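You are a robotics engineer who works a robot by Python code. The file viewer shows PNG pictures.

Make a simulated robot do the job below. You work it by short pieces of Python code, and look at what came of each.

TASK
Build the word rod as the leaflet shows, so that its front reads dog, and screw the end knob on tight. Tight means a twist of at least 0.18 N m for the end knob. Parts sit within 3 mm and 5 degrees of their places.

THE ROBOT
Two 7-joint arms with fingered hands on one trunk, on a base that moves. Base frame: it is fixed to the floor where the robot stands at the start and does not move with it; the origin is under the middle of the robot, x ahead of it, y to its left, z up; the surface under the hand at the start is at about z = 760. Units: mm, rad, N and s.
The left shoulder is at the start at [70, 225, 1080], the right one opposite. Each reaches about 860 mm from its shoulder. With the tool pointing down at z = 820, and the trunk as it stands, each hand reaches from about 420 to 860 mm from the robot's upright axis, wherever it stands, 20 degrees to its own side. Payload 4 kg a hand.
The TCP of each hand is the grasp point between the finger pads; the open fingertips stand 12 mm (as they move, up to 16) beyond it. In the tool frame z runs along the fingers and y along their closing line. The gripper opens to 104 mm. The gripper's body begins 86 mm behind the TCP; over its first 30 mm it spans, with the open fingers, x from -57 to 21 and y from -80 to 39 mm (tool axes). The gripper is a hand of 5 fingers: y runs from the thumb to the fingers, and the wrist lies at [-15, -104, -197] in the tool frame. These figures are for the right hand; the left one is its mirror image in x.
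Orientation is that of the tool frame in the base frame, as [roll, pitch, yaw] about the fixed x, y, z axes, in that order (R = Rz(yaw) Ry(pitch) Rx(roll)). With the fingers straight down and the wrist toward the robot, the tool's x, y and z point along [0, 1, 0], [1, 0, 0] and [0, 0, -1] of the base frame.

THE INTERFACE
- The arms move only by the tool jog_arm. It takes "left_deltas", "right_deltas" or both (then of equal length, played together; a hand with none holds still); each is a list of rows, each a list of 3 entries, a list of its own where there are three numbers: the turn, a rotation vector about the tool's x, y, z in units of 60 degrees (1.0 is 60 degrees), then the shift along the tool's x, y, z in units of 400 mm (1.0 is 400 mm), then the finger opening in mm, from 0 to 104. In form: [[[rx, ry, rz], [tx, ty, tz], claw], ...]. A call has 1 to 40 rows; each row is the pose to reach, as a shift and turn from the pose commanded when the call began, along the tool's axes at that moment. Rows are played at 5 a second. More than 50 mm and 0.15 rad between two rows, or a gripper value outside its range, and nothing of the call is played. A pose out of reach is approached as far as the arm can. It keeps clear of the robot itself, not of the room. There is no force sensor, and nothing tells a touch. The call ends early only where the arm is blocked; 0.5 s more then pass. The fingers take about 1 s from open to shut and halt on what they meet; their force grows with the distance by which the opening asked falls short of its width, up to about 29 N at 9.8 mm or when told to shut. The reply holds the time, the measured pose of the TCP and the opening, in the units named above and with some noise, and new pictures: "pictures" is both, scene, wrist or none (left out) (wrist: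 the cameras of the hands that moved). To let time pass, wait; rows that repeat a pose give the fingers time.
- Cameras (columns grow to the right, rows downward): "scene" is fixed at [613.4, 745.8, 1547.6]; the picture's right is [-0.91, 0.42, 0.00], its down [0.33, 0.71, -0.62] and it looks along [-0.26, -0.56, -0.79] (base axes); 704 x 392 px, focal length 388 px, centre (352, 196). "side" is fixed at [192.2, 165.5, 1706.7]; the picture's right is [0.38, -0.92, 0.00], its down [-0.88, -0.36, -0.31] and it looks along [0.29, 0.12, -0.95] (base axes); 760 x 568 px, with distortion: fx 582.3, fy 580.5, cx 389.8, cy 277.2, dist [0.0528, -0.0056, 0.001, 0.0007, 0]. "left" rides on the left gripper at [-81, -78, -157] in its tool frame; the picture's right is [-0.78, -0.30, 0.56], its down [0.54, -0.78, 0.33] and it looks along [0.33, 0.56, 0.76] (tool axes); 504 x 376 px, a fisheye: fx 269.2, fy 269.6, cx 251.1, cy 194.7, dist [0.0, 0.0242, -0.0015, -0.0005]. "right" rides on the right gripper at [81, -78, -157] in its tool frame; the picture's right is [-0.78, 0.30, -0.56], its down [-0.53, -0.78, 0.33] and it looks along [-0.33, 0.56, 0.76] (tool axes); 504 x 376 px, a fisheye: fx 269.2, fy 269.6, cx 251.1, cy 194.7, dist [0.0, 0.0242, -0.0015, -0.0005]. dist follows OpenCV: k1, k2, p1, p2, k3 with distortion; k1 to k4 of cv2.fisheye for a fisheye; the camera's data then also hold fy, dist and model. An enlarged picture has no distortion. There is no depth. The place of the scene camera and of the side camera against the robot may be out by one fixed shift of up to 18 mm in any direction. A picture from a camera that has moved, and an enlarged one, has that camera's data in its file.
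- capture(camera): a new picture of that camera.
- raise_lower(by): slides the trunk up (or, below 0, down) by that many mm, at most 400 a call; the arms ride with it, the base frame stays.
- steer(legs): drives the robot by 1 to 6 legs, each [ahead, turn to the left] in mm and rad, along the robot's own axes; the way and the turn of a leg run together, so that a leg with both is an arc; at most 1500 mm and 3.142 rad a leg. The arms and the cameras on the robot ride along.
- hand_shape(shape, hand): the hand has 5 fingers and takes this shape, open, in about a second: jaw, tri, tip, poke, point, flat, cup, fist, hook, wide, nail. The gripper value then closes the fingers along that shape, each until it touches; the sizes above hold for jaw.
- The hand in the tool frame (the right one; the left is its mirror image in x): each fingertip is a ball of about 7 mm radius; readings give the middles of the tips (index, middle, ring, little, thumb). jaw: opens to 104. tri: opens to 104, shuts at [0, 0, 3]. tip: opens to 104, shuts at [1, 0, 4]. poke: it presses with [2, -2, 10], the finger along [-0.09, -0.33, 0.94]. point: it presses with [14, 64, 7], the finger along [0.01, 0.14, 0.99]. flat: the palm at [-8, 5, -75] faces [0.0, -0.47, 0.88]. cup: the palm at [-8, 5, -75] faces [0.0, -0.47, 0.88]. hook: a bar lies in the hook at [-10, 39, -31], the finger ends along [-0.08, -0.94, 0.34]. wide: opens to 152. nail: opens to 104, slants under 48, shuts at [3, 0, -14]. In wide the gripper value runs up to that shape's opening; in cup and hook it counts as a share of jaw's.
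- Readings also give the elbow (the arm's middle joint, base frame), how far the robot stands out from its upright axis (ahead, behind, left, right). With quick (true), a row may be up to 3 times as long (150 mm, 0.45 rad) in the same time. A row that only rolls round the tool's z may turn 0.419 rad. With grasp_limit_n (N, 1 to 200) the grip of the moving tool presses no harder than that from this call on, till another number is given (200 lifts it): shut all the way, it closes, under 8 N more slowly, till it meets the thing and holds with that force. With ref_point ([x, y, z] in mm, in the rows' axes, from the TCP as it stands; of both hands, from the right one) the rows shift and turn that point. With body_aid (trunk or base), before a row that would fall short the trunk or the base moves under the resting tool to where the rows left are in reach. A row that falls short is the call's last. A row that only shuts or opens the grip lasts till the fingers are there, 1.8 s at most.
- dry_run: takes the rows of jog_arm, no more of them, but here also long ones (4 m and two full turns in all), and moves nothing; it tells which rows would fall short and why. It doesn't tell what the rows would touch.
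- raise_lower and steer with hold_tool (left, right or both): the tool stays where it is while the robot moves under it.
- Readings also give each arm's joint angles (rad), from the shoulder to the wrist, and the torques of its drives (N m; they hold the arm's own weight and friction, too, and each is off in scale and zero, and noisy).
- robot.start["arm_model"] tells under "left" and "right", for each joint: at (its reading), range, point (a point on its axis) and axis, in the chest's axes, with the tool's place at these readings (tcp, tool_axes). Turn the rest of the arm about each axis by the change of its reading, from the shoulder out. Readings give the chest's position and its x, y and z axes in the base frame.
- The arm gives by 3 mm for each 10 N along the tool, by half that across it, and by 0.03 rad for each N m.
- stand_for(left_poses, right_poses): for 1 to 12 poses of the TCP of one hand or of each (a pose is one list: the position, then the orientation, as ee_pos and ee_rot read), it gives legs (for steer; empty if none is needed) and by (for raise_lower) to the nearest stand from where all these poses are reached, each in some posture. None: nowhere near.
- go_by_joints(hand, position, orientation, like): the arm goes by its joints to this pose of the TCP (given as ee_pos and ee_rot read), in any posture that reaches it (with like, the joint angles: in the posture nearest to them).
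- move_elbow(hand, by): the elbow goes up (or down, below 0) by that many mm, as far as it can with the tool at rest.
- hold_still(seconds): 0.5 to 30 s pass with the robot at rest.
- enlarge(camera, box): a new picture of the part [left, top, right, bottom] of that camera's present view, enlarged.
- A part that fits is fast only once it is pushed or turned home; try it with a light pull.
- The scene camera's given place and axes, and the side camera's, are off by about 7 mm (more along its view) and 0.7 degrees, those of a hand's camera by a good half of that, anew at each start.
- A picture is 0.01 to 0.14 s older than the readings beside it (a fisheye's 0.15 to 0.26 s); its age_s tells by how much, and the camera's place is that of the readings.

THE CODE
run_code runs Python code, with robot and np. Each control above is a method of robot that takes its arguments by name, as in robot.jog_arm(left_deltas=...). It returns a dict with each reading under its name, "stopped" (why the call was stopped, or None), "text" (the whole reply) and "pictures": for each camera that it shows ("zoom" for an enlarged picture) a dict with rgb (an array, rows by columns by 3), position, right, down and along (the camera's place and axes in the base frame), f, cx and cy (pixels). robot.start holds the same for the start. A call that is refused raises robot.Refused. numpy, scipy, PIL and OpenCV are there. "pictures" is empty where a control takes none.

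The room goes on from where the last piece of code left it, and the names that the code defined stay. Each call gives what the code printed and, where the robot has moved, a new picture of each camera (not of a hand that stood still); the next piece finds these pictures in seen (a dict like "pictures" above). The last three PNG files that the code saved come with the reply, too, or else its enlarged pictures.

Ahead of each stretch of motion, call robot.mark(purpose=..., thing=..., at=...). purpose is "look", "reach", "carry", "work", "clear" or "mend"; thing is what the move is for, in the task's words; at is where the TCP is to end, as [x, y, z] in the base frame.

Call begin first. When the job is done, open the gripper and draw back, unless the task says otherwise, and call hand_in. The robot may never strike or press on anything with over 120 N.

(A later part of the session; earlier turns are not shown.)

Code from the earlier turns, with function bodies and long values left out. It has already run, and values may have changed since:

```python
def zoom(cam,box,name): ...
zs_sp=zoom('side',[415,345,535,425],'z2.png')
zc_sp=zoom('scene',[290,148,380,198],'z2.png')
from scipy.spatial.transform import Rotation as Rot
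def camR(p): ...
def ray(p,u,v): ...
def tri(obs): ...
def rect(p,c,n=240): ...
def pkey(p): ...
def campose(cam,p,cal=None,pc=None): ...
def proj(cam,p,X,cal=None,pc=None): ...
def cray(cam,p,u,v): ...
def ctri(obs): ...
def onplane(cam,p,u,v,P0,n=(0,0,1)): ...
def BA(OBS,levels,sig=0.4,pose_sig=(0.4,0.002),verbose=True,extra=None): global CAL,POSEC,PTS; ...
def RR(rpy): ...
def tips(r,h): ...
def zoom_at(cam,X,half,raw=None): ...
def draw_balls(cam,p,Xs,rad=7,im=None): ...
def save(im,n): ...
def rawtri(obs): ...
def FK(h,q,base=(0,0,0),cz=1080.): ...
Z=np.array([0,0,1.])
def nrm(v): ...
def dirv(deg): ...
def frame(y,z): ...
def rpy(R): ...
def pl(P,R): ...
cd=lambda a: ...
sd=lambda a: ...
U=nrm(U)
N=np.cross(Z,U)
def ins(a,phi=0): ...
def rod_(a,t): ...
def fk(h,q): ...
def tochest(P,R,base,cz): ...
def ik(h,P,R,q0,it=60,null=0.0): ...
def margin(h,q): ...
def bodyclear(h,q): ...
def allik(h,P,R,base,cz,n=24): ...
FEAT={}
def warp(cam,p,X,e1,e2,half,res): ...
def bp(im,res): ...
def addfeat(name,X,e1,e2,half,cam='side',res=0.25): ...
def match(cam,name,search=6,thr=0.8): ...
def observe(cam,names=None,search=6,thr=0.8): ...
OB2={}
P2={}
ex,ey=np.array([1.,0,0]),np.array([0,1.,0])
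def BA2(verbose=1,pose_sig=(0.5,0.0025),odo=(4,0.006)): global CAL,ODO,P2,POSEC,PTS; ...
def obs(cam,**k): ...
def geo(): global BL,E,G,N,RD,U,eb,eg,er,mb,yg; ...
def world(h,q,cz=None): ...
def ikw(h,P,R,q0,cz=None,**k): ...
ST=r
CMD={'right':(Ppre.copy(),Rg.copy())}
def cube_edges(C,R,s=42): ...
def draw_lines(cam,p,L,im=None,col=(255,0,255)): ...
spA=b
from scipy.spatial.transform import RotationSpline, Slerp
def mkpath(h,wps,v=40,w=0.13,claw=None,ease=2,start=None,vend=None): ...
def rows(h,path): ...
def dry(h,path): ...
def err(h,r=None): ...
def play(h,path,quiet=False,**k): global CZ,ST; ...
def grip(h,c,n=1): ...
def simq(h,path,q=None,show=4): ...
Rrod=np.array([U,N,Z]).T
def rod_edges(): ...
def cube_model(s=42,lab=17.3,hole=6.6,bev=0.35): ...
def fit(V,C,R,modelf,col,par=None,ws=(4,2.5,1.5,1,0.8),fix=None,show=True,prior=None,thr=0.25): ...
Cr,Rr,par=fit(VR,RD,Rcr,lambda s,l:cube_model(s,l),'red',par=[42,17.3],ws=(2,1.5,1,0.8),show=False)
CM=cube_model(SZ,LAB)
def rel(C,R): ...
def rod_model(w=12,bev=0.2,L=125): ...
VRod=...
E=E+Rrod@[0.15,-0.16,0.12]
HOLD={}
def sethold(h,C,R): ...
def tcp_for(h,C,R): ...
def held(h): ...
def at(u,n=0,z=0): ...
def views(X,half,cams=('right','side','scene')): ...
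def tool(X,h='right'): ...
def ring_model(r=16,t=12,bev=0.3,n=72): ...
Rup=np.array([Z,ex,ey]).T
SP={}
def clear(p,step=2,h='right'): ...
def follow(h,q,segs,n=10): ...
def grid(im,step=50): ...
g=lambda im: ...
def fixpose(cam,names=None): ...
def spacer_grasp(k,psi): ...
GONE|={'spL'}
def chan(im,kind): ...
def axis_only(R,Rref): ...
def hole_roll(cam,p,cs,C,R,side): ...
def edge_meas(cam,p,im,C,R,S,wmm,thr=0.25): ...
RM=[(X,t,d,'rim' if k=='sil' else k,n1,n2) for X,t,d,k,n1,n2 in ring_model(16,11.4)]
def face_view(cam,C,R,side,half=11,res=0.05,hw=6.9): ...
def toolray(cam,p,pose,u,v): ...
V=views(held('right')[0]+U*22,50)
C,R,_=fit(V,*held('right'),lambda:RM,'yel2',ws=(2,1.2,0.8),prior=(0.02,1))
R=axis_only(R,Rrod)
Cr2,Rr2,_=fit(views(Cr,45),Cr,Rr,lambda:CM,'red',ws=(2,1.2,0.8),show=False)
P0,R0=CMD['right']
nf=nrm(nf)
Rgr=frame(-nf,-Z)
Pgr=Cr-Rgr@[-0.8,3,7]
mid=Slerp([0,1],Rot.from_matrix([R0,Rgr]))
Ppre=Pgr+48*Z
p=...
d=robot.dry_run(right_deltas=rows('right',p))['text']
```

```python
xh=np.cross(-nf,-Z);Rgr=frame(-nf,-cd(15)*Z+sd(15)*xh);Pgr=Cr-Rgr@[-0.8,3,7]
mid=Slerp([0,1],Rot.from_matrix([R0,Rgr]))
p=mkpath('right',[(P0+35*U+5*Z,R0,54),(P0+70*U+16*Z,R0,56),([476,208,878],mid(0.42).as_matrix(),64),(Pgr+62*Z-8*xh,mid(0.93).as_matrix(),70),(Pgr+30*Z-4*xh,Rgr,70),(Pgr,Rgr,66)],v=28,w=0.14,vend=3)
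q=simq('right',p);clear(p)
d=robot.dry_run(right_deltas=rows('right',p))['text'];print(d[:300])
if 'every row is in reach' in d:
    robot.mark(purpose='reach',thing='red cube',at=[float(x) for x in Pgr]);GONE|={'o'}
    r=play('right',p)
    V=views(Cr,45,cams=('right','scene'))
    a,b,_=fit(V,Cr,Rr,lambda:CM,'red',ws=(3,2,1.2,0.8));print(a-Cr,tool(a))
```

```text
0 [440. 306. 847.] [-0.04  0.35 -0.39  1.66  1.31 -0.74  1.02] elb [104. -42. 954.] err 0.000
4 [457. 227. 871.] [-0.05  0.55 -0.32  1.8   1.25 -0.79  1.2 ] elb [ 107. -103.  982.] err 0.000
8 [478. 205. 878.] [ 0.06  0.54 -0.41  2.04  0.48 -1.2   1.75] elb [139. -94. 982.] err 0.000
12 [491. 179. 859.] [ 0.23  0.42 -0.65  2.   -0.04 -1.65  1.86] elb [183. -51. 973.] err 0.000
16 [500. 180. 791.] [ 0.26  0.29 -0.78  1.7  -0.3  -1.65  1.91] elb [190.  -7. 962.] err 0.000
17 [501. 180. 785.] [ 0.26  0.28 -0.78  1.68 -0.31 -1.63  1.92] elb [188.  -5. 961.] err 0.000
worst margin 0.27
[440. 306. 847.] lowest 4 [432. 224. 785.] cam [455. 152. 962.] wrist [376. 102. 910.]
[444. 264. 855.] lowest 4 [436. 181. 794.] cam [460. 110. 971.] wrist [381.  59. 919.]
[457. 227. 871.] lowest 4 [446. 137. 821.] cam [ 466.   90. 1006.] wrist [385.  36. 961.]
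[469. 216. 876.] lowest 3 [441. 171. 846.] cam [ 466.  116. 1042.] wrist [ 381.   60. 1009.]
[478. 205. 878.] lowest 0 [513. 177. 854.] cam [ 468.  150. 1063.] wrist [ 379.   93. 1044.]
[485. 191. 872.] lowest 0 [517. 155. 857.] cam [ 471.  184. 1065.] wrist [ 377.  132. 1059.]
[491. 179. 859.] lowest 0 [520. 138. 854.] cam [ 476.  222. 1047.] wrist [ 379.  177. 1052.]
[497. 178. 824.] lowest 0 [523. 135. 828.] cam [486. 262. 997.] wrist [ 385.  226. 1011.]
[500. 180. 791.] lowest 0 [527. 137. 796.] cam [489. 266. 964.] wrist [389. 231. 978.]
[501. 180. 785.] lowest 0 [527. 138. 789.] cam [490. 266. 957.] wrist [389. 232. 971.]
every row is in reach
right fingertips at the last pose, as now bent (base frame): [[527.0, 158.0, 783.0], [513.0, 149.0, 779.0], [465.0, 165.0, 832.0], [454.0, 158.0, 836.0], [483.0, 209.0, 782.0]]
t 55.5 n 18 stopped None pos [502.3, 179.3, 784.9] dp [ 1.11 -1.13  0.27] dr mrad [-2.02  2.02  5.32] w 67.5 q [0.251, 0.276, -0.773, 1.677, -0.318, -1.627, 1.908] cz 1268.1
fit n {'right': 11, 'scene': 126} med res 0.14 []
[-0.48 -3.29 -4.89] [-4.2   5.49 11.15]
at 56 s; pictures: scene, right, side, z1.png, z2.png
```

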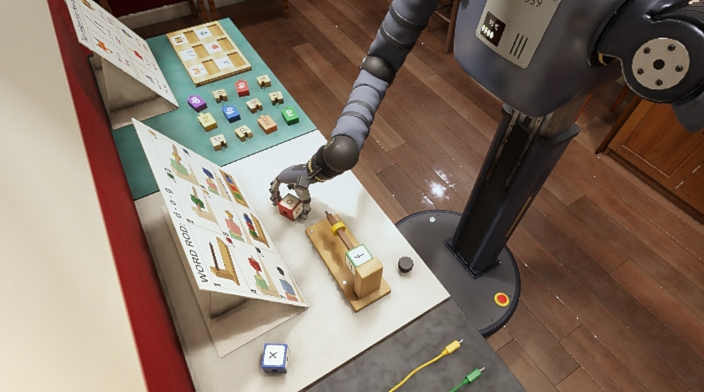

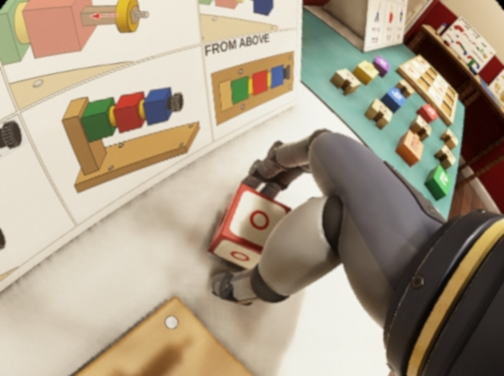

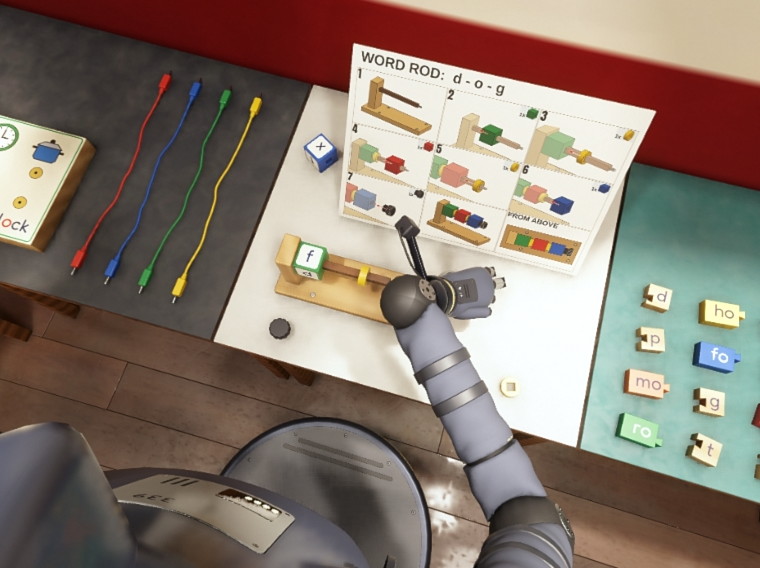

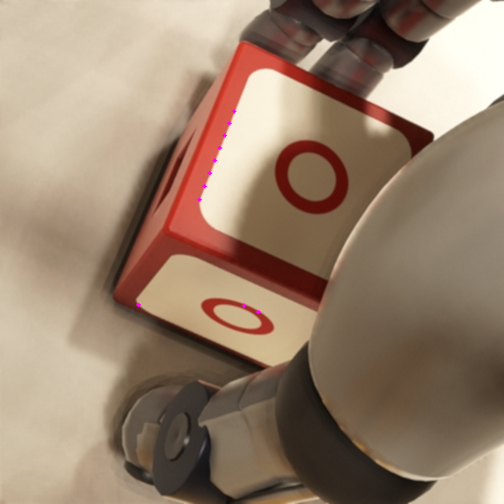

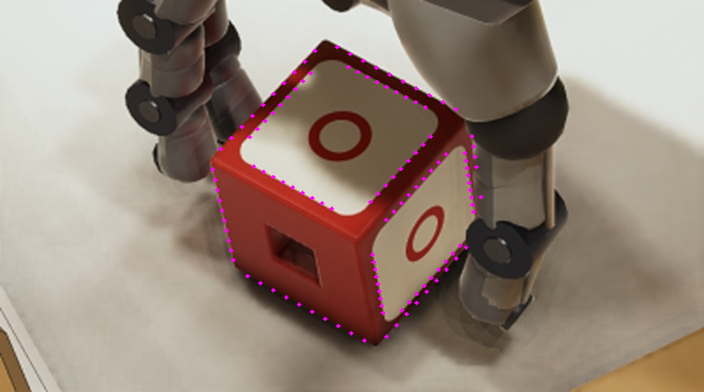

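```python
obs('right',search=10,thr=0.85,names=[k for k in FEAT if k not in GONE and k!='x'])
save(draw_lines('right',V['right'],cube_edges(Cr,Rr)),'z1.png')
fixpose('right')
save(draw_lines('right',V['right'],cube_edges(Cr,Rr)),'z2.png')
T=tips(ST,'right');save(draw_balls('scene',V['scene'],T[[0,1,4]]),'z3.png')
a,b,_=fit(V,Cr,Rr,lambda:CM,'red',ws=(3,2,1.2,0.8),show=False);print(a-Cr,tool(a))
```

```text
right  sB:0.88(1.3,-5.9) spR:no(0.18) L15:0.98(5.9,-0.4) L16:0.97(5.4,-0.2) L17:0.98(5.1,-0.6) L18:0.95(4.6,-0.5)
pose fix 5 [-3.53  3.19 -3.71] [-0.91  0.47 -0.22] cost 15.5
fit n {'right': 71, 'scene': 125} med res 0.09 []
[ 0.11  0.24 -0.05] [-0.6   2.86  7.1 ]
at 56 s; pictures: z1.png, z2.png, z3.png
```

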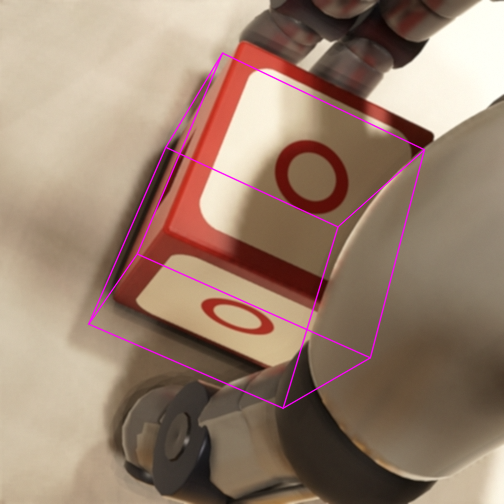

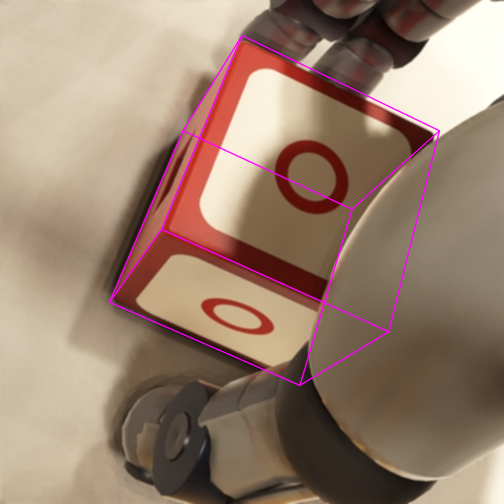

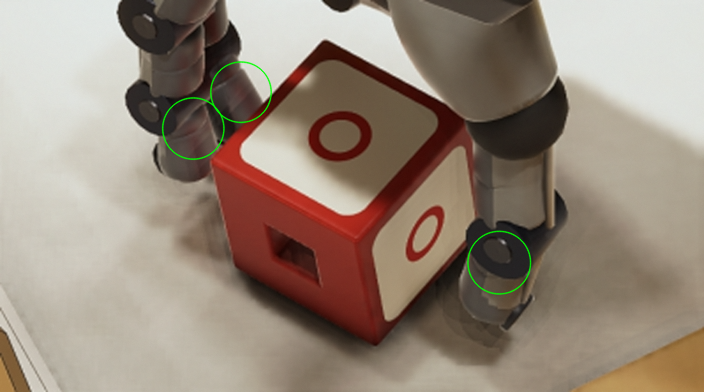

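```python
old=dict(E=E.copy(),U=U.copy(),Cr=Cr.copy(),o=P2['o'].copy(),sD=P2['sD'].copy())
m=match('right','o',search=6,thr=0.7);print(m[1:] if m else m)
if m and m[0]: OB2['o'].append(m[0])
BA2(pose_sig=(0.7,0.003))
print('shift of landmarks',P2['o']-old['o'],P2['sD']-old['sD'])
```

```text
(np.float32(0.7880507), np.float64(-0.07071651518344879), np.float64(0.006460719276219606))
cost 56.2 n 914 shift [-4.21  1.05 -3.44] odo [ 0.69 -0.14  0.12]
side [-6.06  1.63  5.43] [ 0.1  -0.28 -0.27] sd [0.93 1.11 1.2 ]
scene [ 4.79 -1.79 13.87] [-0.16  0.36 -0.67] sd [1.14 0.85 1.1 ]
left [-0.56  1.9  -0.97] [ 0.39  0.01 -0.36] sd [0.98 1.   1.11]
right [ 2.43  8.22 -0.31] [-0.22  0.23  0.24] sd [0.38 0.42 0.73]
 pose left [ 227.6  718.9 1350.9] [-0.11 -0.23 -0.51] [ 3.53 -0.19 -1.79]
 pose left [ 281.6  412.2 1232.9] [-0.07 -0.09  0.79] [ 0.27  0.25 -1.79]
 pose right [237.1 149.7 955.5] [-0.32  0.35  0.2 ] [-0.6  -0.95  0.36]
 pose right [279.   67.6 955.8] [ 0.4   0.32 -0.21] [-0.41  1.63  1.76]
 pose right [303.7  43.3 877.2] [-0.21 -0.33  0.35] [-0.92 -1.81 -1.12]
 pose right [372.2  74.2 923.8] [-0.31 -0.45  0.11] [ 1.46 -1.79 -1.88]
 pose right [ 407.5  441.8 1414.4] [0.82 0.39 0.19] [-1.67  3.9   0.79]
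 pose right [ 429.2  117.9 1295.3] [ 0.71 -0.44  0.45] [ 0.52 -0.43  1.09]
 pose right [470.4  90.1 973.2] [-0.11  0.08  0.42] [0.08 0.6  1.12]
 pose right [491.3 266.4 957.4] [-0.41  0.62 -1.12] [-0.6   1.03  0.17]
rodF [448.6  281.32 853.65] sd [0.66 0.52 0.92] [0.14, 0.17, 0.15]
rodN [437.19 279.94 854.1 ] sd [0.66 0.52 0.92] [0.08, 0.17, 0.16]
d [468.71  18.27 802.38] sd [0.61 0.49 0.68] [0.02, 0.02, 0.01, 0.03]
o [500.76 175.96 802.38] sd [0.58 0.41 0.64] [0.03, 0.06, 0.09, 0.05, 0.05, 0.02]
sD [413.07 250.33 776.67] sd [0.6  0.43 0.69] [0.05, 0.02, 0.03, 0.02]
shift of landmarks [-2.96 -2.46  3.64] [-2.95 -2.34  3.45]
at 56 s; pictures: 418_zoom.png
```

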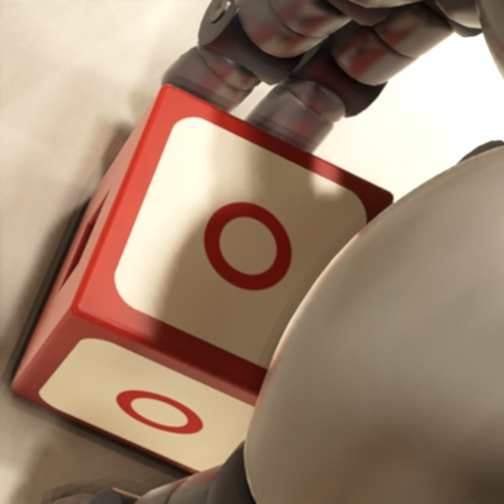

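```python
geo();Rrod=np.array([U,N,Z]).T
VR2={k:v for k,v in VRod.items()}
E2,Rr2,_=fit({k:v for k,v in VRod.items() if not k.startswith('left')},E,Rrod,lambda:rod_model(11.9),'rod',ws=(1.5,1,0.8),thr=0.2,show=False,prior=(0.01,300));print(*rel(E2,Rr2))
E1,Rr1,_=fit(VRod,E,Rrod,lambda:rod_model(11.9),'rod',ws=(1.5,1,0.8),thr=0.2,show=False);print(*rel(E1,Rr1))
E=(E1+E2)/2;SH=E-old['E'];print(E,SH)
Cr,Rr,_=fit(V,Cr+SH,Rr,lambda:CM,'red',ws=(2,1.2,0.8),show=False);print(Cr,tool(Cr))
ZT=Cr[2]-21
C,R,_=fit({'side':zs_sp,'scene':zc_sp,'right':spA},SP['spR'][0]+SH,Rup,lambda:ring_model(16,11.4),'yellow',ws=(2,1.2,0.8),prior=(0.01,200),show=False);SP['spR']=(C,SP['spR'][1]);print(C,ZT)
Pgr=Cr-Rgr@[0,-1.0,3.5];print(Pgr-CMD['right'][0])
P0=CMD['right'][0]
play('right',[(P0+(Pgr-P0)*0.6,Rgr,60),(Pgr,Rgr,52)],quiet=True)
r=play('right',grip('right',0),grasp_limit_n=25);print(r['right_fingertips'])
V=views(Cr,45,cams=('right','scene'))
C1,R1,_=fit(V,Cr,Rr,lambda:CM,'red',ws=(3,2,1.2,0.8));print(C1-Cr,tool(C1),np.degrees(rpy(R1)))
```

```text
fit n {'side': 72, 'scene': 87, 'side_2': 25, 'scene_2': 39} med res 0.02 []
u,n,z from rod end [ 0.24 -0.17  0.01] turn deg about u,n,z [-0.   -0.04 -0.  ]
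fit n {'side': 73, 'scene': 87, 'left': 86, 'side_2': 25, 'scene_2': 39, 'left_2': 38} med res 0.06 []
u,n,z from rod end [ 0.08 -0.13  0.24] turn deg about u,n,z [-0.25 -0.12  0.  ]
[442.76 280.45 848.  ] [-2.98 -2.32  3.58]
fit n {'right': 71, 'scene': 125} med res 0.09 []
[500.91 176.39 781.43] [-3.19  3.23  2.46]
fit n {'side': 93, 'scene': 70, 'right': 86} med res 0.12 []
[379.92  47.25 766.34] 760.429273130205
[-0.49 -5.37  0.18]
t 57.9 n 1 stopped None pos [500.0, 176.0, 784.5] dp [-0.7   0.94 -0.31] dr mrad [-2.02  2.02  5.32] w 31.9 q [0.243, 0.288, -0.766, 1.688, -0.314, -1.623, 1.904] cz 1268.1
[[8.2, 23.9, 4.2], [-8.4, 24.1, 4.7], [-25.2, -7.0, -60.0], [-36.2, -7.7, -66.0], [1.0, -27.2, 3.7]]
fit n {'right': 54, 'scene': 101} med res 0.14 []
[ 0.03 -0.25  0.09] [-0.08 -0.78  3.38] [  -0.31    0.65 -146.78]
at 58 s; pictures: scene, right, side, z1.png, z2.png
```

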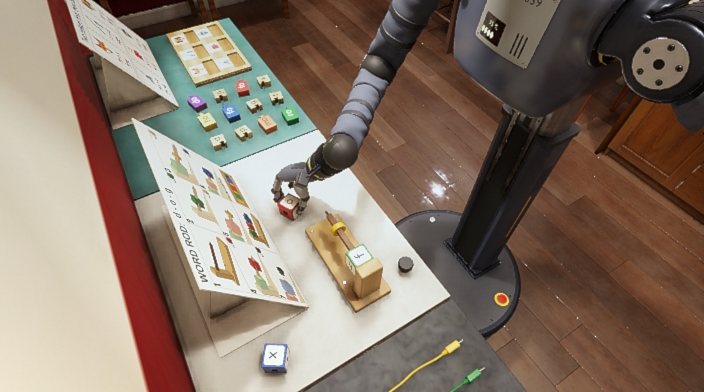

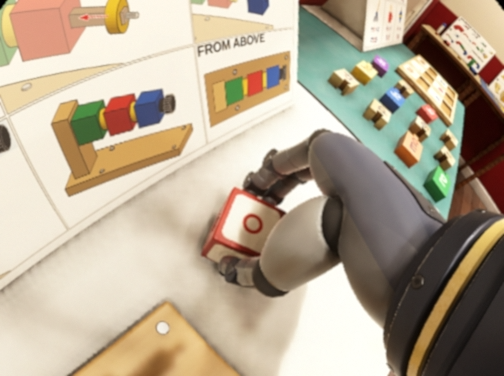

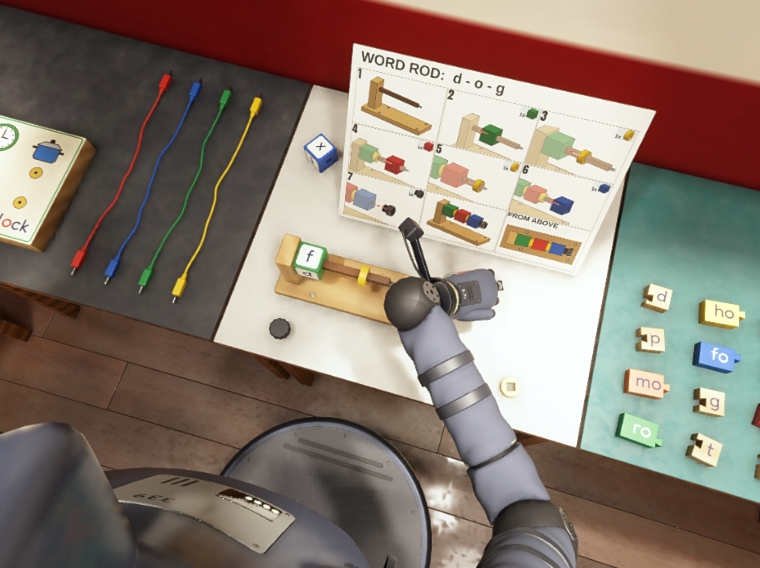

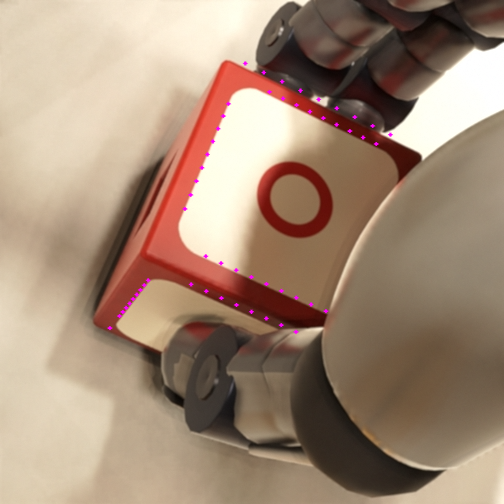

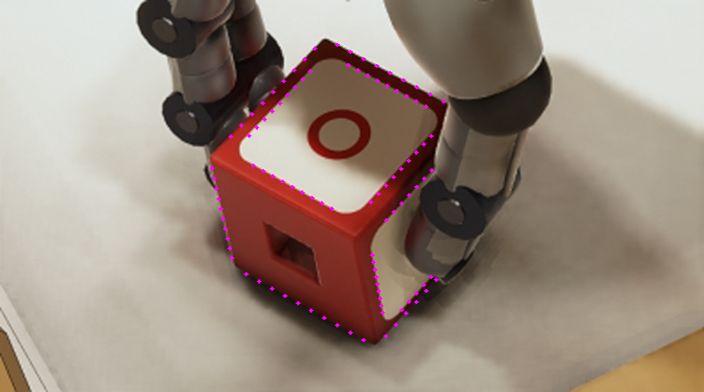

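```python
sethold('right',Cr,Rot.from_euler('z',-146.8,degrees=True).as_matrix())
P0,R0=CMD['right'];Pi,Ri=tcp_for('right',at(42),Rrod);mid=Slerp([0,1],Rot.from_matrix([R0,Ri]))
p=mkpath('right',[(P0+25*Z,mid(0.05).as_matrix()),(Pi+24*U+12*N,mid(0.75).as_matrix()),(Pi,Ri)],claw=0,v=30,w=0.13)
q=simq('right',p);clear(p)
simq('right',[tcp_for('right',at(u),Rrod)+(0,) for u in(0,-40,-74)],q=q,show=1)
d=robot.dry_run(right_deltas=rows('right',p))['text'];print(d[:100])
robot.mark(purpose='carry',thing='red cube',at=[float(x) for x in tcp_for('right',at(-73.5),Rrod)[0]])
r=play('right',p)
obs('right',search=6,thr=0.85,names=[k for k in FEAT if k not in GONE and k!='x']);fixpose('right')
V=views(at(34),48)
C1,R1,_=fit(V,*held('right'),lambda:CM,'red',ws=(3,2,1.2,0.8));print(*rel(C1,R1))
for cs in(['side','scene'],['right'],['right','scene']):
    a,b,_=fit({c:V[c] for c in cs},C1,R1,lambda:CM,'red',ws=(1.2,0.8),show=False);print(cs,*rel(a,b))
```

```text
0 [501. 175. 795.] [ 0.24  0.29 -0.76  1.73 -0.31 -1.64  1.87] elb [185. -10. 961.] err 0.000
4 [484. 192. 843.] [ 0.24  0.46 -0.78  1.98 -0.12 -1.51  1.55] elb [185. -62. 979.] err 0.000
8 [456. 227. 851.] [ 0.29  0.62 -0.86  2.06  0.14 -1.23  1.23] elb [ 195. -105. 1005.] err 0.000
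10 [449. 238. 851.] [ 0.32  0.64 -0.89  2.05  0.21 -1.17  1.14] elb [ 202. -110. 1011.] err 0.000
worst margin 0.36
[501. 175. 795.] lowest 0 [528. 133. 800.] cam [488. 261. 967.] wrist [388. 224. 981.]
[497. 179. 827.] lowest 0 [531. 143. 832.] cam [ 468.  261. 1000.] wrist [ 377.  206. 1014.]
[484. 192. 843.] lowest 0 [526. 166. 848.] cam [ 436.  264. 1016.] wrist [ 361.  188. 1030.]
[469. 208. 851.] lowest 0 [517. 194. 855.] cam [ 404.  265. 1023.] wrist [ 352.  173. 1037.]
[456. 227. 851.] lowest 0 [506. 225. 856.] cam [ 378.  265. 1024.] wrist [ 351.  163. 1038.]
[449. 238. 851.] lowest 0 [499. 242. 856.] cam [ 367.  266. 1024.] wrist [ 353.  161. 1038.]
[449. 238. 851.] lowest 0 [499. 242. 856.] cam [ 367.  266. 1024.] wrist [ 353.  161. 1038.]
0 [444. 280. 851.] [ 0.34  0.52 -0.94  2.02  0.14 -1.24  1.15] elb [212. -73. 994.] err 0.000
1 [439. 319. 851.] [ 0.37  0.4  -0.98  1.96  0.08 -1.29  1.17] elb [219. -37. 983.] err 0.000
2 [435. 353. 851.] [ 0.39  0.31 -1.02  1.91  0.03 -1.32  1.19] elb [225.  -6. 976.] err 0.000
worst margin 0.50
every row is in reach
right fingertips at the last pose, as now bent (base frame): [[471.0, 250.0, 8
t 60.6 n 11 stopped None pos [447.1, 238.2, 852.1] dp [-1.63  0.25  0.72] dr mrad [-3.48 -2.93  1.23] w 31.5 q [0.347, 0.653, -0.939, 2.051, 0.206, -1.161, 1.176] cz 1271.0
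right  sA:no(0.60) sB:no(0.28) sC:0.91(-0.6,0.4) sD:0.90(-0.2,0.8) L5:0.99(-1.4,-0.0) L6:0.98(-1.6,-0.0) L7:0.97(-2.2,0.1) L8:0.98(-2.0,-0.0) L9:0.99(-1.5,0.1) L10:0.98(-1.4,0.1) L11:0.99(-1.5,-0.0) L12:0.98(-1.5,-0.1) L13:0.99(-1.3,0.2) L14:0.98(-1.4,0.3) L15:no(0.80) L16:no(0.20) L17:no(0.11) L18:no(0.08) T0:no(0.09) T1:no(0.12) T2:no(0.17) T4:no(0.15) T5:no(0.21)
pose fix 12 [ 0.34 -0.09  0.04] [-1.93  2.05  2.57] cost 1.8
fit n {'right': 60, 'side': 34, 'scene': 79} med res 0.16 []
u,n,z from rod end [41.73 -0.13  0.48] turn deg about u,n,z [0.27 0.55 0.84]
fit n {'side': 34, 'scene': 79} med res 0.08 []
['side', 'scene'] u,n,z from rod end [41.8  -0.26  0.2 ] turn deg about u,n,z [0.32 0.58 0.38]
fit n {'right': 59} med res 0.04 []
['right'] u,n,z from rod end [42.36 -0.29  0.86] turn deg about u,n,z [-0.56  0.58  0.32]
fit n {'right': 58, 'scene': 78} med res 0.11 []
['right', 'scene'] u,n,z from rod end [41.61 -0.07  0.68] turn deg about u,n,z [0.19 0.43 0.89]
at 61 s; pictures: scene, right, side, z1.png, z2.png, z3.png
```

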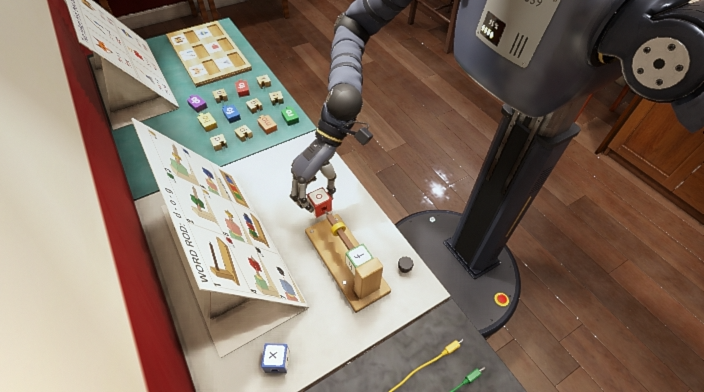

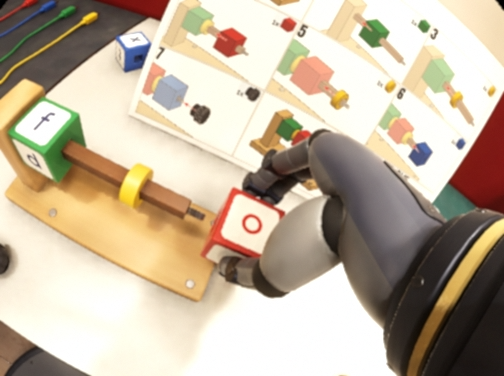

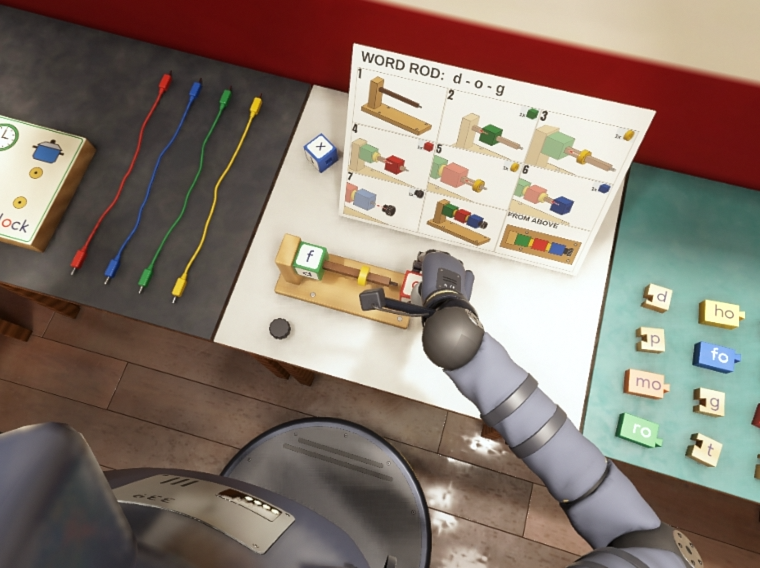

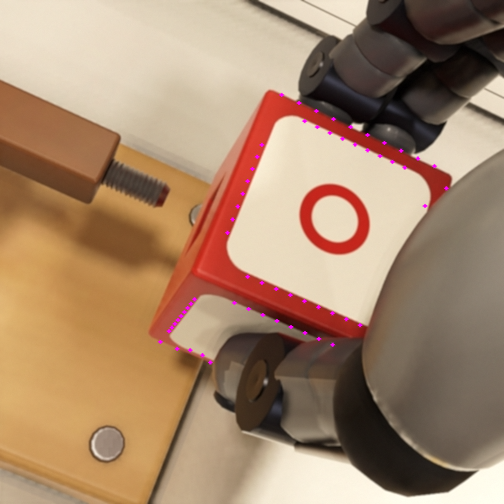

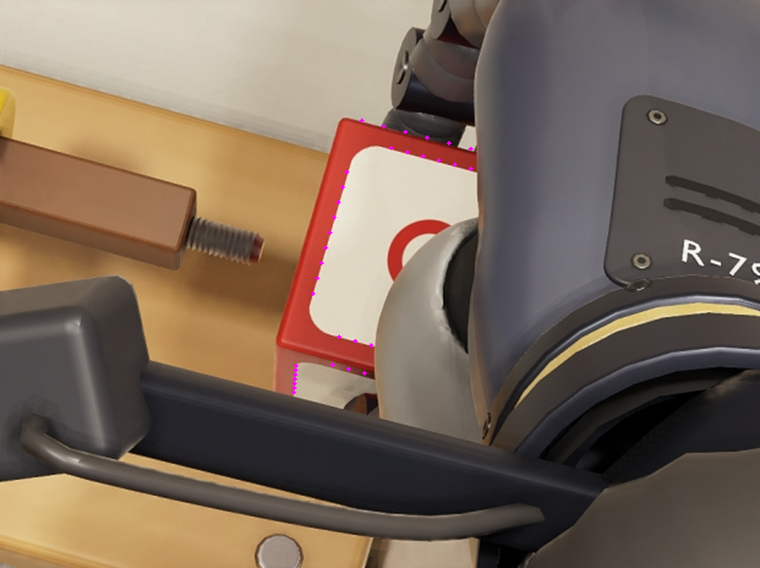

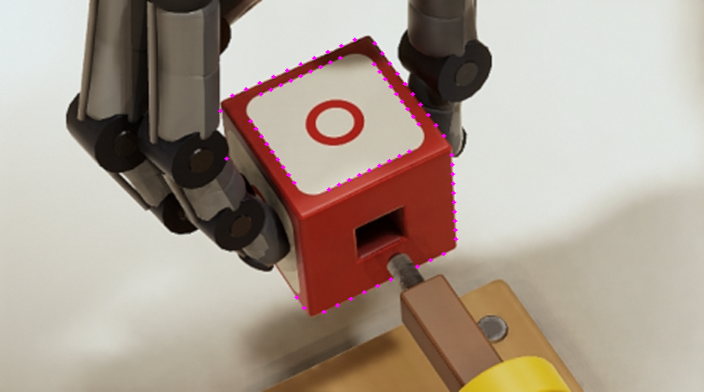

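```python
C1,R1,_=fit({c:V[c] for c in('side','scene')},C1,R1,lambda:CM,'red',ws=(1.2,0.8),show=False);sethold('right',C1+0.1*Z,R1)
p=mkpath('right',[tcp_for('right',at(30),Rrod),tcp_for('right',at(16),Rrod)],v=7,ease=1,claw=0,vend=2)
r=play('right',p)
V=views(at(16),48,cams=('side','scene'));C1,R1,_=fit(V,*held('right'),lambda:CM,'red',ws=(3,2,1.2,0.8),show=False);print(*rel(C1,R1))
if abs((C1-E)@U-16)<1.0:
    p=mkpath('right',[tcp_for('right',at(-74.6),Rrod)],v=12,ease=2,claw=0,vend=4)
    r=play('right',p)
    V=views(at(-90),62);C1,R1,_=fit({c:V[c] for c in('side','scene')},*held('right'),lambda:CM,'red',ws=(3,2,1.2,0.8));print(*rel(C1,R1));save(V['right']['rgb'],'z3.png')
```

```text
fit n {'side': 34, 'scene': 79} med res 0.08 []
t 62.3 n 6 stopped None pos [445.3, 263.3, 851.6] dp [-0.7  -0.33  0.51] dr mrad [-1.48 -1.19 -1.33] w 30.8 q [0.361, 0.571, -0.962, 2.026, 0.162, -1.223, 1.183] cz 1271.0
fit n {'side': 30, 'scene': 76} med res 0.08 []
u,n,z from rod end [15.54  0.07 -0.11] turn deg about u,n,z [-0.22  0.23 -1.19]
t 64.7 n 11 stopped None pos [435.3, 352.6, 851.8] dp [-0.2  -1.02  0.71] dr mrad [-1.27 -3.12 -1.82] w 31.0 q [0.415, 0.312, -1.051, 1.899, 0.035, -1.335, 1.222] cz 1270.6
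fit n {'side': 34, 'scene': 66} med res 0.12 []
u,n,z from rod end [-73.47   0.61  -0.06] turn deg about u,n,z [ 0.4   0.16 -0.37]
at 65 s; pictures: scene, right, side, z1.png, z2.png, z3.png
```

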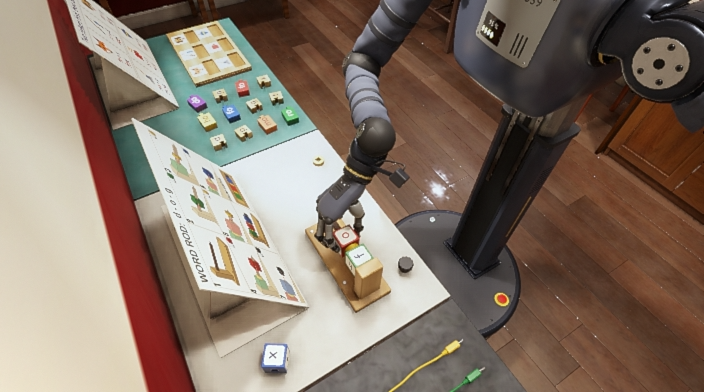

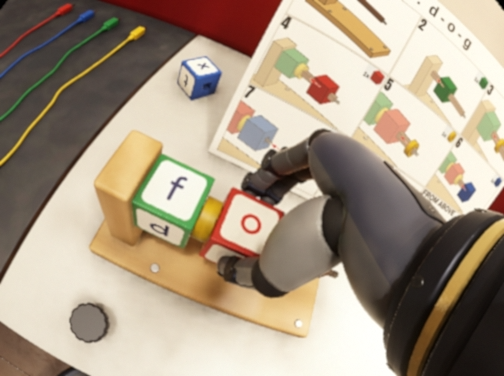

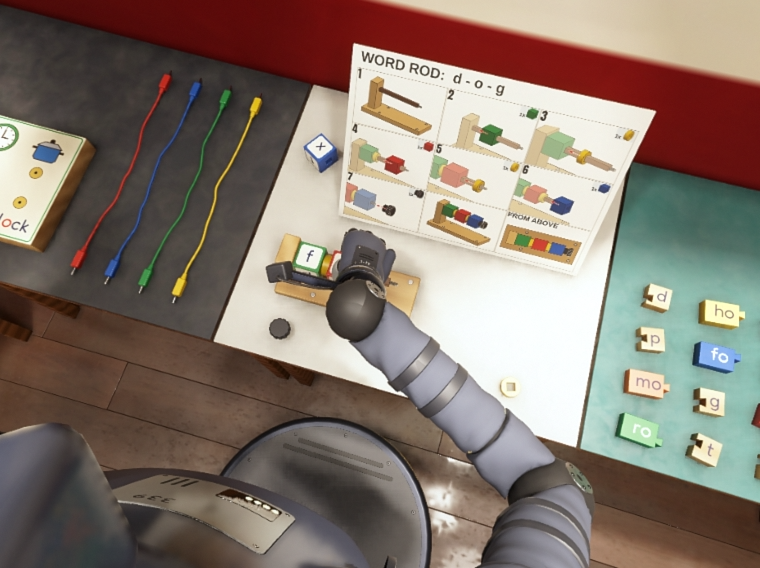

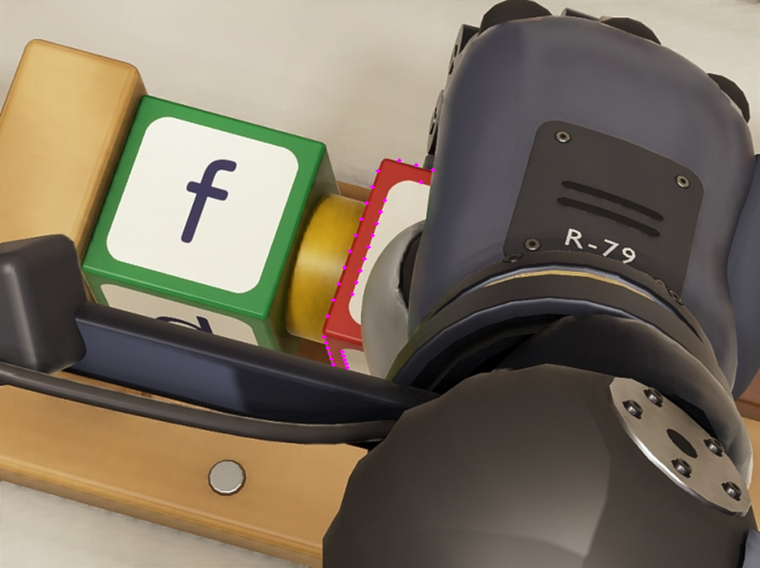

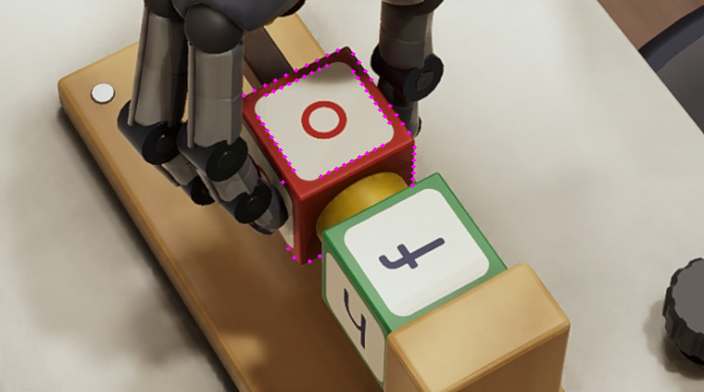

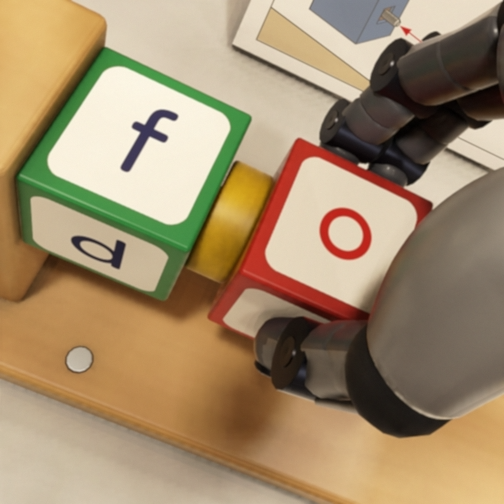

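```python
PHI=-75
P0,R0=CMD['right']
robot.mark(purpose='clear',thing='red cube',at=[float(x) for x in P0+50*Z+12*U])
play('right',grip('right',60))
Rs=frame(dirv(SP['spR'][1]-PHI-90),-Z);Ps=np.array([*SP['spR'][0][:2],773.0])-Rs@[0.4,-1.2,0]
mid=Slerp([0,1],Rot.from_matrix([R0,Rs]))
p=mkpath('right',[(P0+38*Z+10*U,R0,60),([425,270,895],mid(0.25).as_matrix(),58),(Ps+[4,22,55],mid(0.9).as_matrix(),52),(Ps+20*Z,Rs,48),(Ps,Rs,46)],v=38,vend=4)
q=simq('right',p);clear(p)
Ri=ins(90,PHI);HOLD['right']=(np.array([0.5,-1.5,6.8]),Ri.T@Rrod);mid2=Slerp([0,1],Rot.from_matrix([Rs,Ri]))
Pi=tcp_for('right',at(27),Rrod)[0]
pp=mkpath('right',[(Ps+22*Z,Rs),([420,140,845],mid2(0.55).as_matrix()),(Pi+25*U+4*Z,mid2(0.95).as_matrix()),(Pi,Ri)],start=(Ps,Rs),claw=0,v=30)
q2=simq('right',pp,q=q);clear(pp);simq('right',[tcp_for('right',at(-47),Rrod)+(0,)],q=q2)
d=robot.dry_run(right_deltas=rows('right',p+pp[::2]+[tcp_for('right',at(-47),Rrod)+(0,)]))['text'];print(d[:300])
if 'every row is in reach' in d:
    robot.mark(purpose='reach',thing='second spacer',at=[float(x) for x in Ps]);GONE|={'spR'}
    r=play('right',p)
    V=views(SP['spR'][0],40,cams=('right','scene'))
    C,R,_=fit(V,SP['spR'][0],Rup,lambda:RM,'yellow',ws=(2,1.2,0.8),prior=(0.1,30));print(C-SP['spR'][0],tool(C))
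```

```text
t 66.2 n 1 stopped None pos [436.0, 353.3, 851.8] dp [ 0.5  -0.32  0.71] dr mrad [ 0.51 -0.98 -1.33] w 62.1 q [0.415, 0.311, -1.051, 1.899, 0.035, -1.335, 1.222] cz 1270.6
0 [436. 353. 863.] [ 0.43  0.31 -1.04  1.92  0.06 -1.36  1.21] elb [236.  -7. 984.] err 0.000
4 [420. 242. 893.] [ 0.38  0.62 -0.95  2.21  0.17 -1.44  1.17] elb [ 218. -101. 1016.] err 0.000
8 [393. 107. 852.] [ 0.15  1.03 -0.88  2.28  0.15 -1.14  1.21] elb [ 155. -207. 1093.] err 0.000
12 [381.  47. 780.] [ 0.01  1.1  -0.9   2.1  -0.02 -0.9   1.29] elb [ 131. -221. 1106.] err 0.000
13 [381.  47. 773.] [ 0.01  1.08 -0.91  2.08 -0.04 -0.89  1.29] elb [ 130. -218. 1102.] err 0.000
worst margin 0.22
[436. 353. 863.] lowest 0 [486. 357. 868.] cam [ 355.  384. 1036.] wrist [ 341.  278. 1051.]
[432. 312. 894.] lowest 0 [482. 317. 898.] cam [ 351.  347. 1065.] wrist [ 336.  242. 1083.]
[420. 242. 893.] lowest 0 [470. 246. 898.] cam [ 337.  287. 1062.] wrist [ 322.  183. 1086.]
[406. 172. 879.] lowest 0 [456. 177. 884.] cam [ 322.  226. 1044.] wrist [ 307.  124. 1073.]
[393. 107. 852.] lowest 0 [442. 112. 857.] cam [ 307.  169. 1014.] wrist [ 293.   68. 1048.]
[383.  56. 814.] lowest 0 [432.  62. 819.] cam [296. 125. 972.] wrist [ 281.   27. 1011.]
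[381.  47. 780.] lowest 0 [431.  53. 785.] cam [294. 118. 937.] wrist [280.  20. 977.]
[381.  47. 773.] lowest 0 [431.  53. 778.] cam [294. 118. 930.] wrist [280.  20. 970.]
0 [381.  47. 783.] [ 0.01  1.1  -0.9   2.11 -0.02 -0.9   1.29] elb [ 131. -221. 1108.] err 0.000
4 [398.  86. 832.] [ 0.08  1.21 -0.84  2.13  0.35 -0.62  1.34] elb [ 142. -236. 1140.] err 0.000
8 [420. 140. 845.] [ 0.29  1.17 -1.07  1.92  0.9  -0.16  1.18] elb [ 169. -227. 1134.] err 0.000
12 [448. 198. 851.] [ 0.86  0.97 -1.88  1.62  1.04  0.5   1.56] elb [ 262. -181. 1135.] err 0.000
15 [448. 247. 847.] [ 0.76  0.81 -1.82  1.49  1.05  0.65  1.66] elb [ 271. -144. 1091.] err 0.000
worst margin 0.33
[381.  47. 783.] lowest 0 [431.  53. 788.] cam [294. 118. 940.] wrist [280.  20. 980.]
[387.  60. 819.] lowest 0 [437.  65. 823.] cam [306. 113. 986.] wrist [ 291.   10. 1014.]
[398.  86. 832.] lowest 0 [448.  88. 834.] cam [ 328.   99. 1012.] wrist [ 311.   -6. 1016.]
[409. 112. 840.] lowest 2 [429.  72. 831.] cam [ 350.   84. 1022.] wrist [ 329.  -19. 1002.]
[420. 140. 845.] lowest 3 [432.  84. 824.] cam [ 371.   71. 1019.] wrist [344. -24. 976.]
[434. 167. 848.] lowest 3 [442. 117. 814.] cam [ 392.   60. 1004.] wrist [359. -21. 942.]
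[448. 198. 851.] lowest 3 [452. 157. 805.] cam [410.  58. 979.] wrist [371.  -6. 902.]
[449. 238. 849.] lowest 4 [473. 158. 787.] cam [414.  78. 951.] wrist [369.  30. 866.]
[448. 247. 847.] lowest 4 [471. 169. 783.] cam [412.  85. 946.] wrist [367.  39. 860.]
0 [439. 321. 847.] [ 0.68  0.68 -1.7   1.5   1.18  0.53  1.46] elb [ 272. -110. 1059.] err 0.000
worst margin 0.87
every row is in reach
right fingertips at the last pose, as now bent (base frame): [[477.0, 329.0, 846.0], [472.0, 328.0, 829.0], [433.0, 263.0, 825.0], [430.0, 256.0, 813.0], [403.0, 319.0, 857.0]]
t 69.4 n 14 stopped None pos [382.6, 47.6, 773.7] dp [1.44 0.61 0.7 ] dr mrad [ 2.06 -0.36 -3.63] w 46.1 q [-0.009, 1.075, -0.883, 2.079, -0.035, -0.89, 1.283] cz 1270.8
fit n {'right': 77, 'scene': 81} med res 0.21 []
[-0.52 -0.61 -1.22] [-0.15 -1.78  7.88]
at 69 s; pictures: scene, right, side, z1.png, z2.png
```

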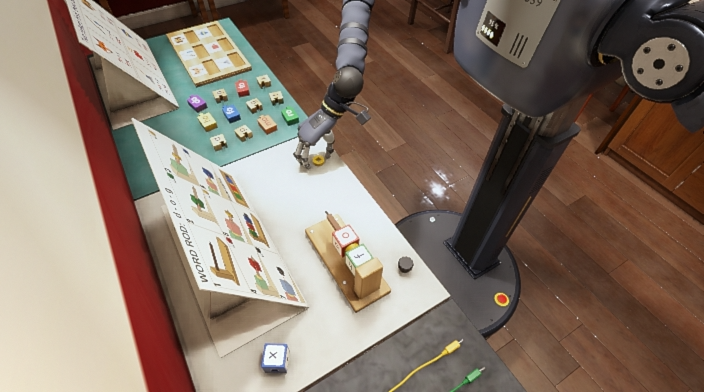

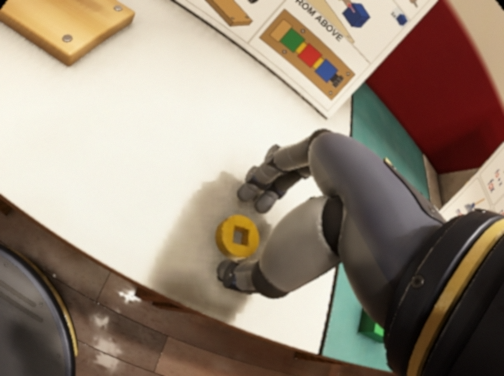

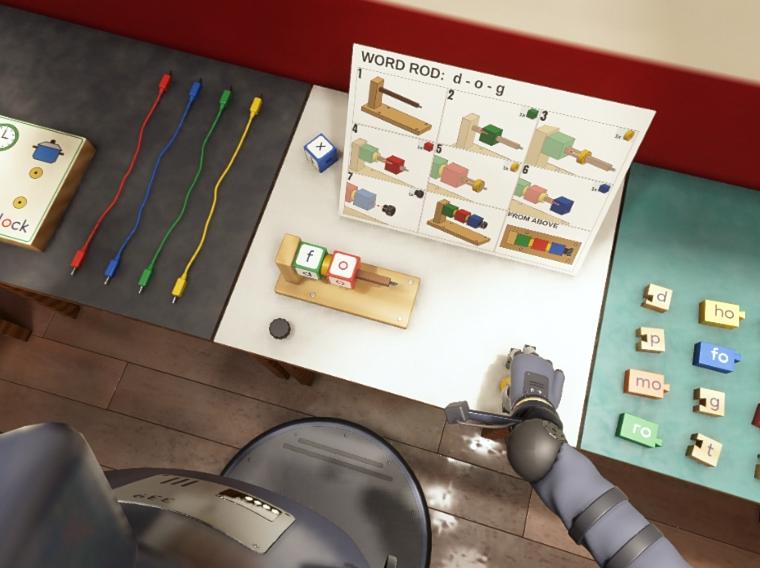

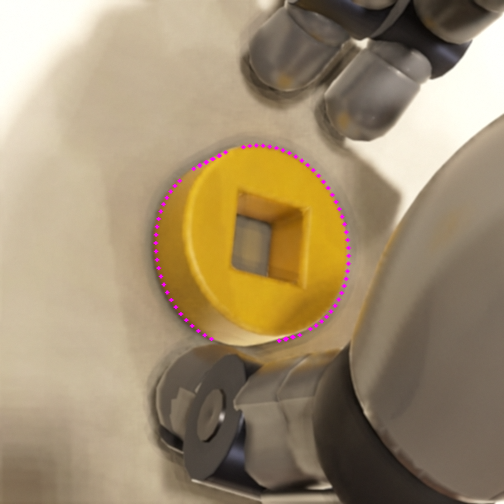

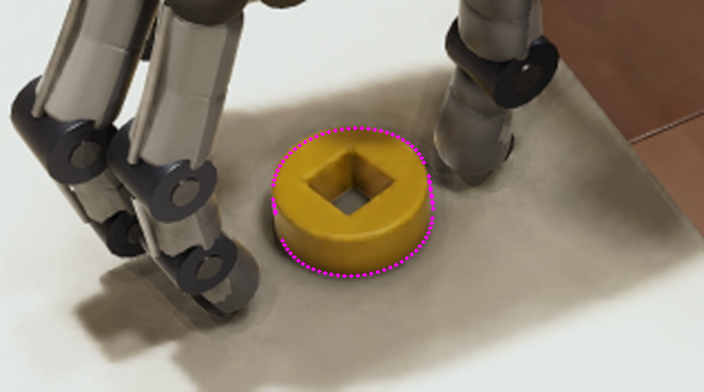

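```python
r=play('right',grip('right',0),grasp_limit_n=12);print(r['right_fingertips'])
if r['right_gripper_width']>27:
    r=play('right',[(Ps+1.2*Z,Rs,0)]*2);print(r['right_fingertips'])
V=views(SP['spR'][0],36,cams=('right','scene'))
C,R,_=fit(V,SP['spR'][0],Rup,lambda:RM,'yellow',ws=(2,1.2,0.8),prior=(0.1,10));print(C-SP['spR'][0],tool(C),R[:,0])
if 19<r['right_gripper_width']<27:
    robot.mark(purpose='carry',thing='second spacer',at=[float(x) for x in tcp_for('right',at(-47),Rrod)[0]])
    pp=mkpath('right',[(Ps+22*Z,Rs),([420,140,845],mid2(0.55).as_matrix()),(Pi+25*U+4*Z,mid2(0.95).as_matrix()),(Pi,Ri)],claw=0,v=30)
    r=play('right',pp)
    obs('right',search=6,thr=0.85,names=[k for k in FEAT if k[0]=='L']);fixpose('right')
    V=views(held('right')[0],34)
    C,R,_=fit(V,*held('right'),lambda:RM,'yel2',ws=(3,2,1.2,0.8),prior=(0.02,1));R=axis_only(R,Rrod);print(*rel(C,R))
```

```text
t 70.7 n 1 stopped None pos [382.4, 47.5, 773.8] dp [1.24 0.51 0.8 ] dr mrad [ 2.06 -0.36 -3.63] w 25.8 q [-0.009, 1.077, -0.883, 2.08, -0.035, -0.892, 1.285] cz 1270.8
[[9.1, 18.6, 3.7], [-9.5, 20.5, 3.3], [-25.3, -7.0, -56.8], [-35.3, -7.9, -63.6], [0.0, -21.4, 2.8]]
fit n {'right': 66, 'scene': 67} med res 0.08 []
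[ 1.88 -1.69 -1.54] [-1.5   0.47  8.2 ] [-0.02  0.01  1.  ]
t 74.5 n 16 stopped None pos [447.8, 247.1, 847.3] dp [-0.19  0.07  0.17] dr mrad [-4.03 -1.51 -1.88] w 24.0 q [0.712, 0.822, -1.751, 1.497, 1.014, 0.618, 1.667] cz 1270.8
right  L0:0.96(0.1,1.5) L1:0.92(0.2,1.4) L3:0.97(0.2,1.4) L4:0.98(0.2,1.2) L9:0.98(0.2,1.3) L10:0.99(0.3,1.3) L11:0.99(0.3,1.2) L12:0.98(0.4,1.0) L13:0.99(0.3,1.3) L14:0.98(0.3,1.4) L15:0.99(0.4,1.0)
pose fix 11 [-0.57 -0.19  0.37] [ 1.97 -1.51  0.38] cost 1.2
fit n {'right': 60, 'side': 54, 'scene': 70} med res 0.13 []
u,n,z from rod end [26.53  2.17 -1.12] turn deg about u,n,z [-0.   -1.03  0.3 ]
at 74 s; pictures: scene, right, side, z1.png, z2.png, z3.png
```

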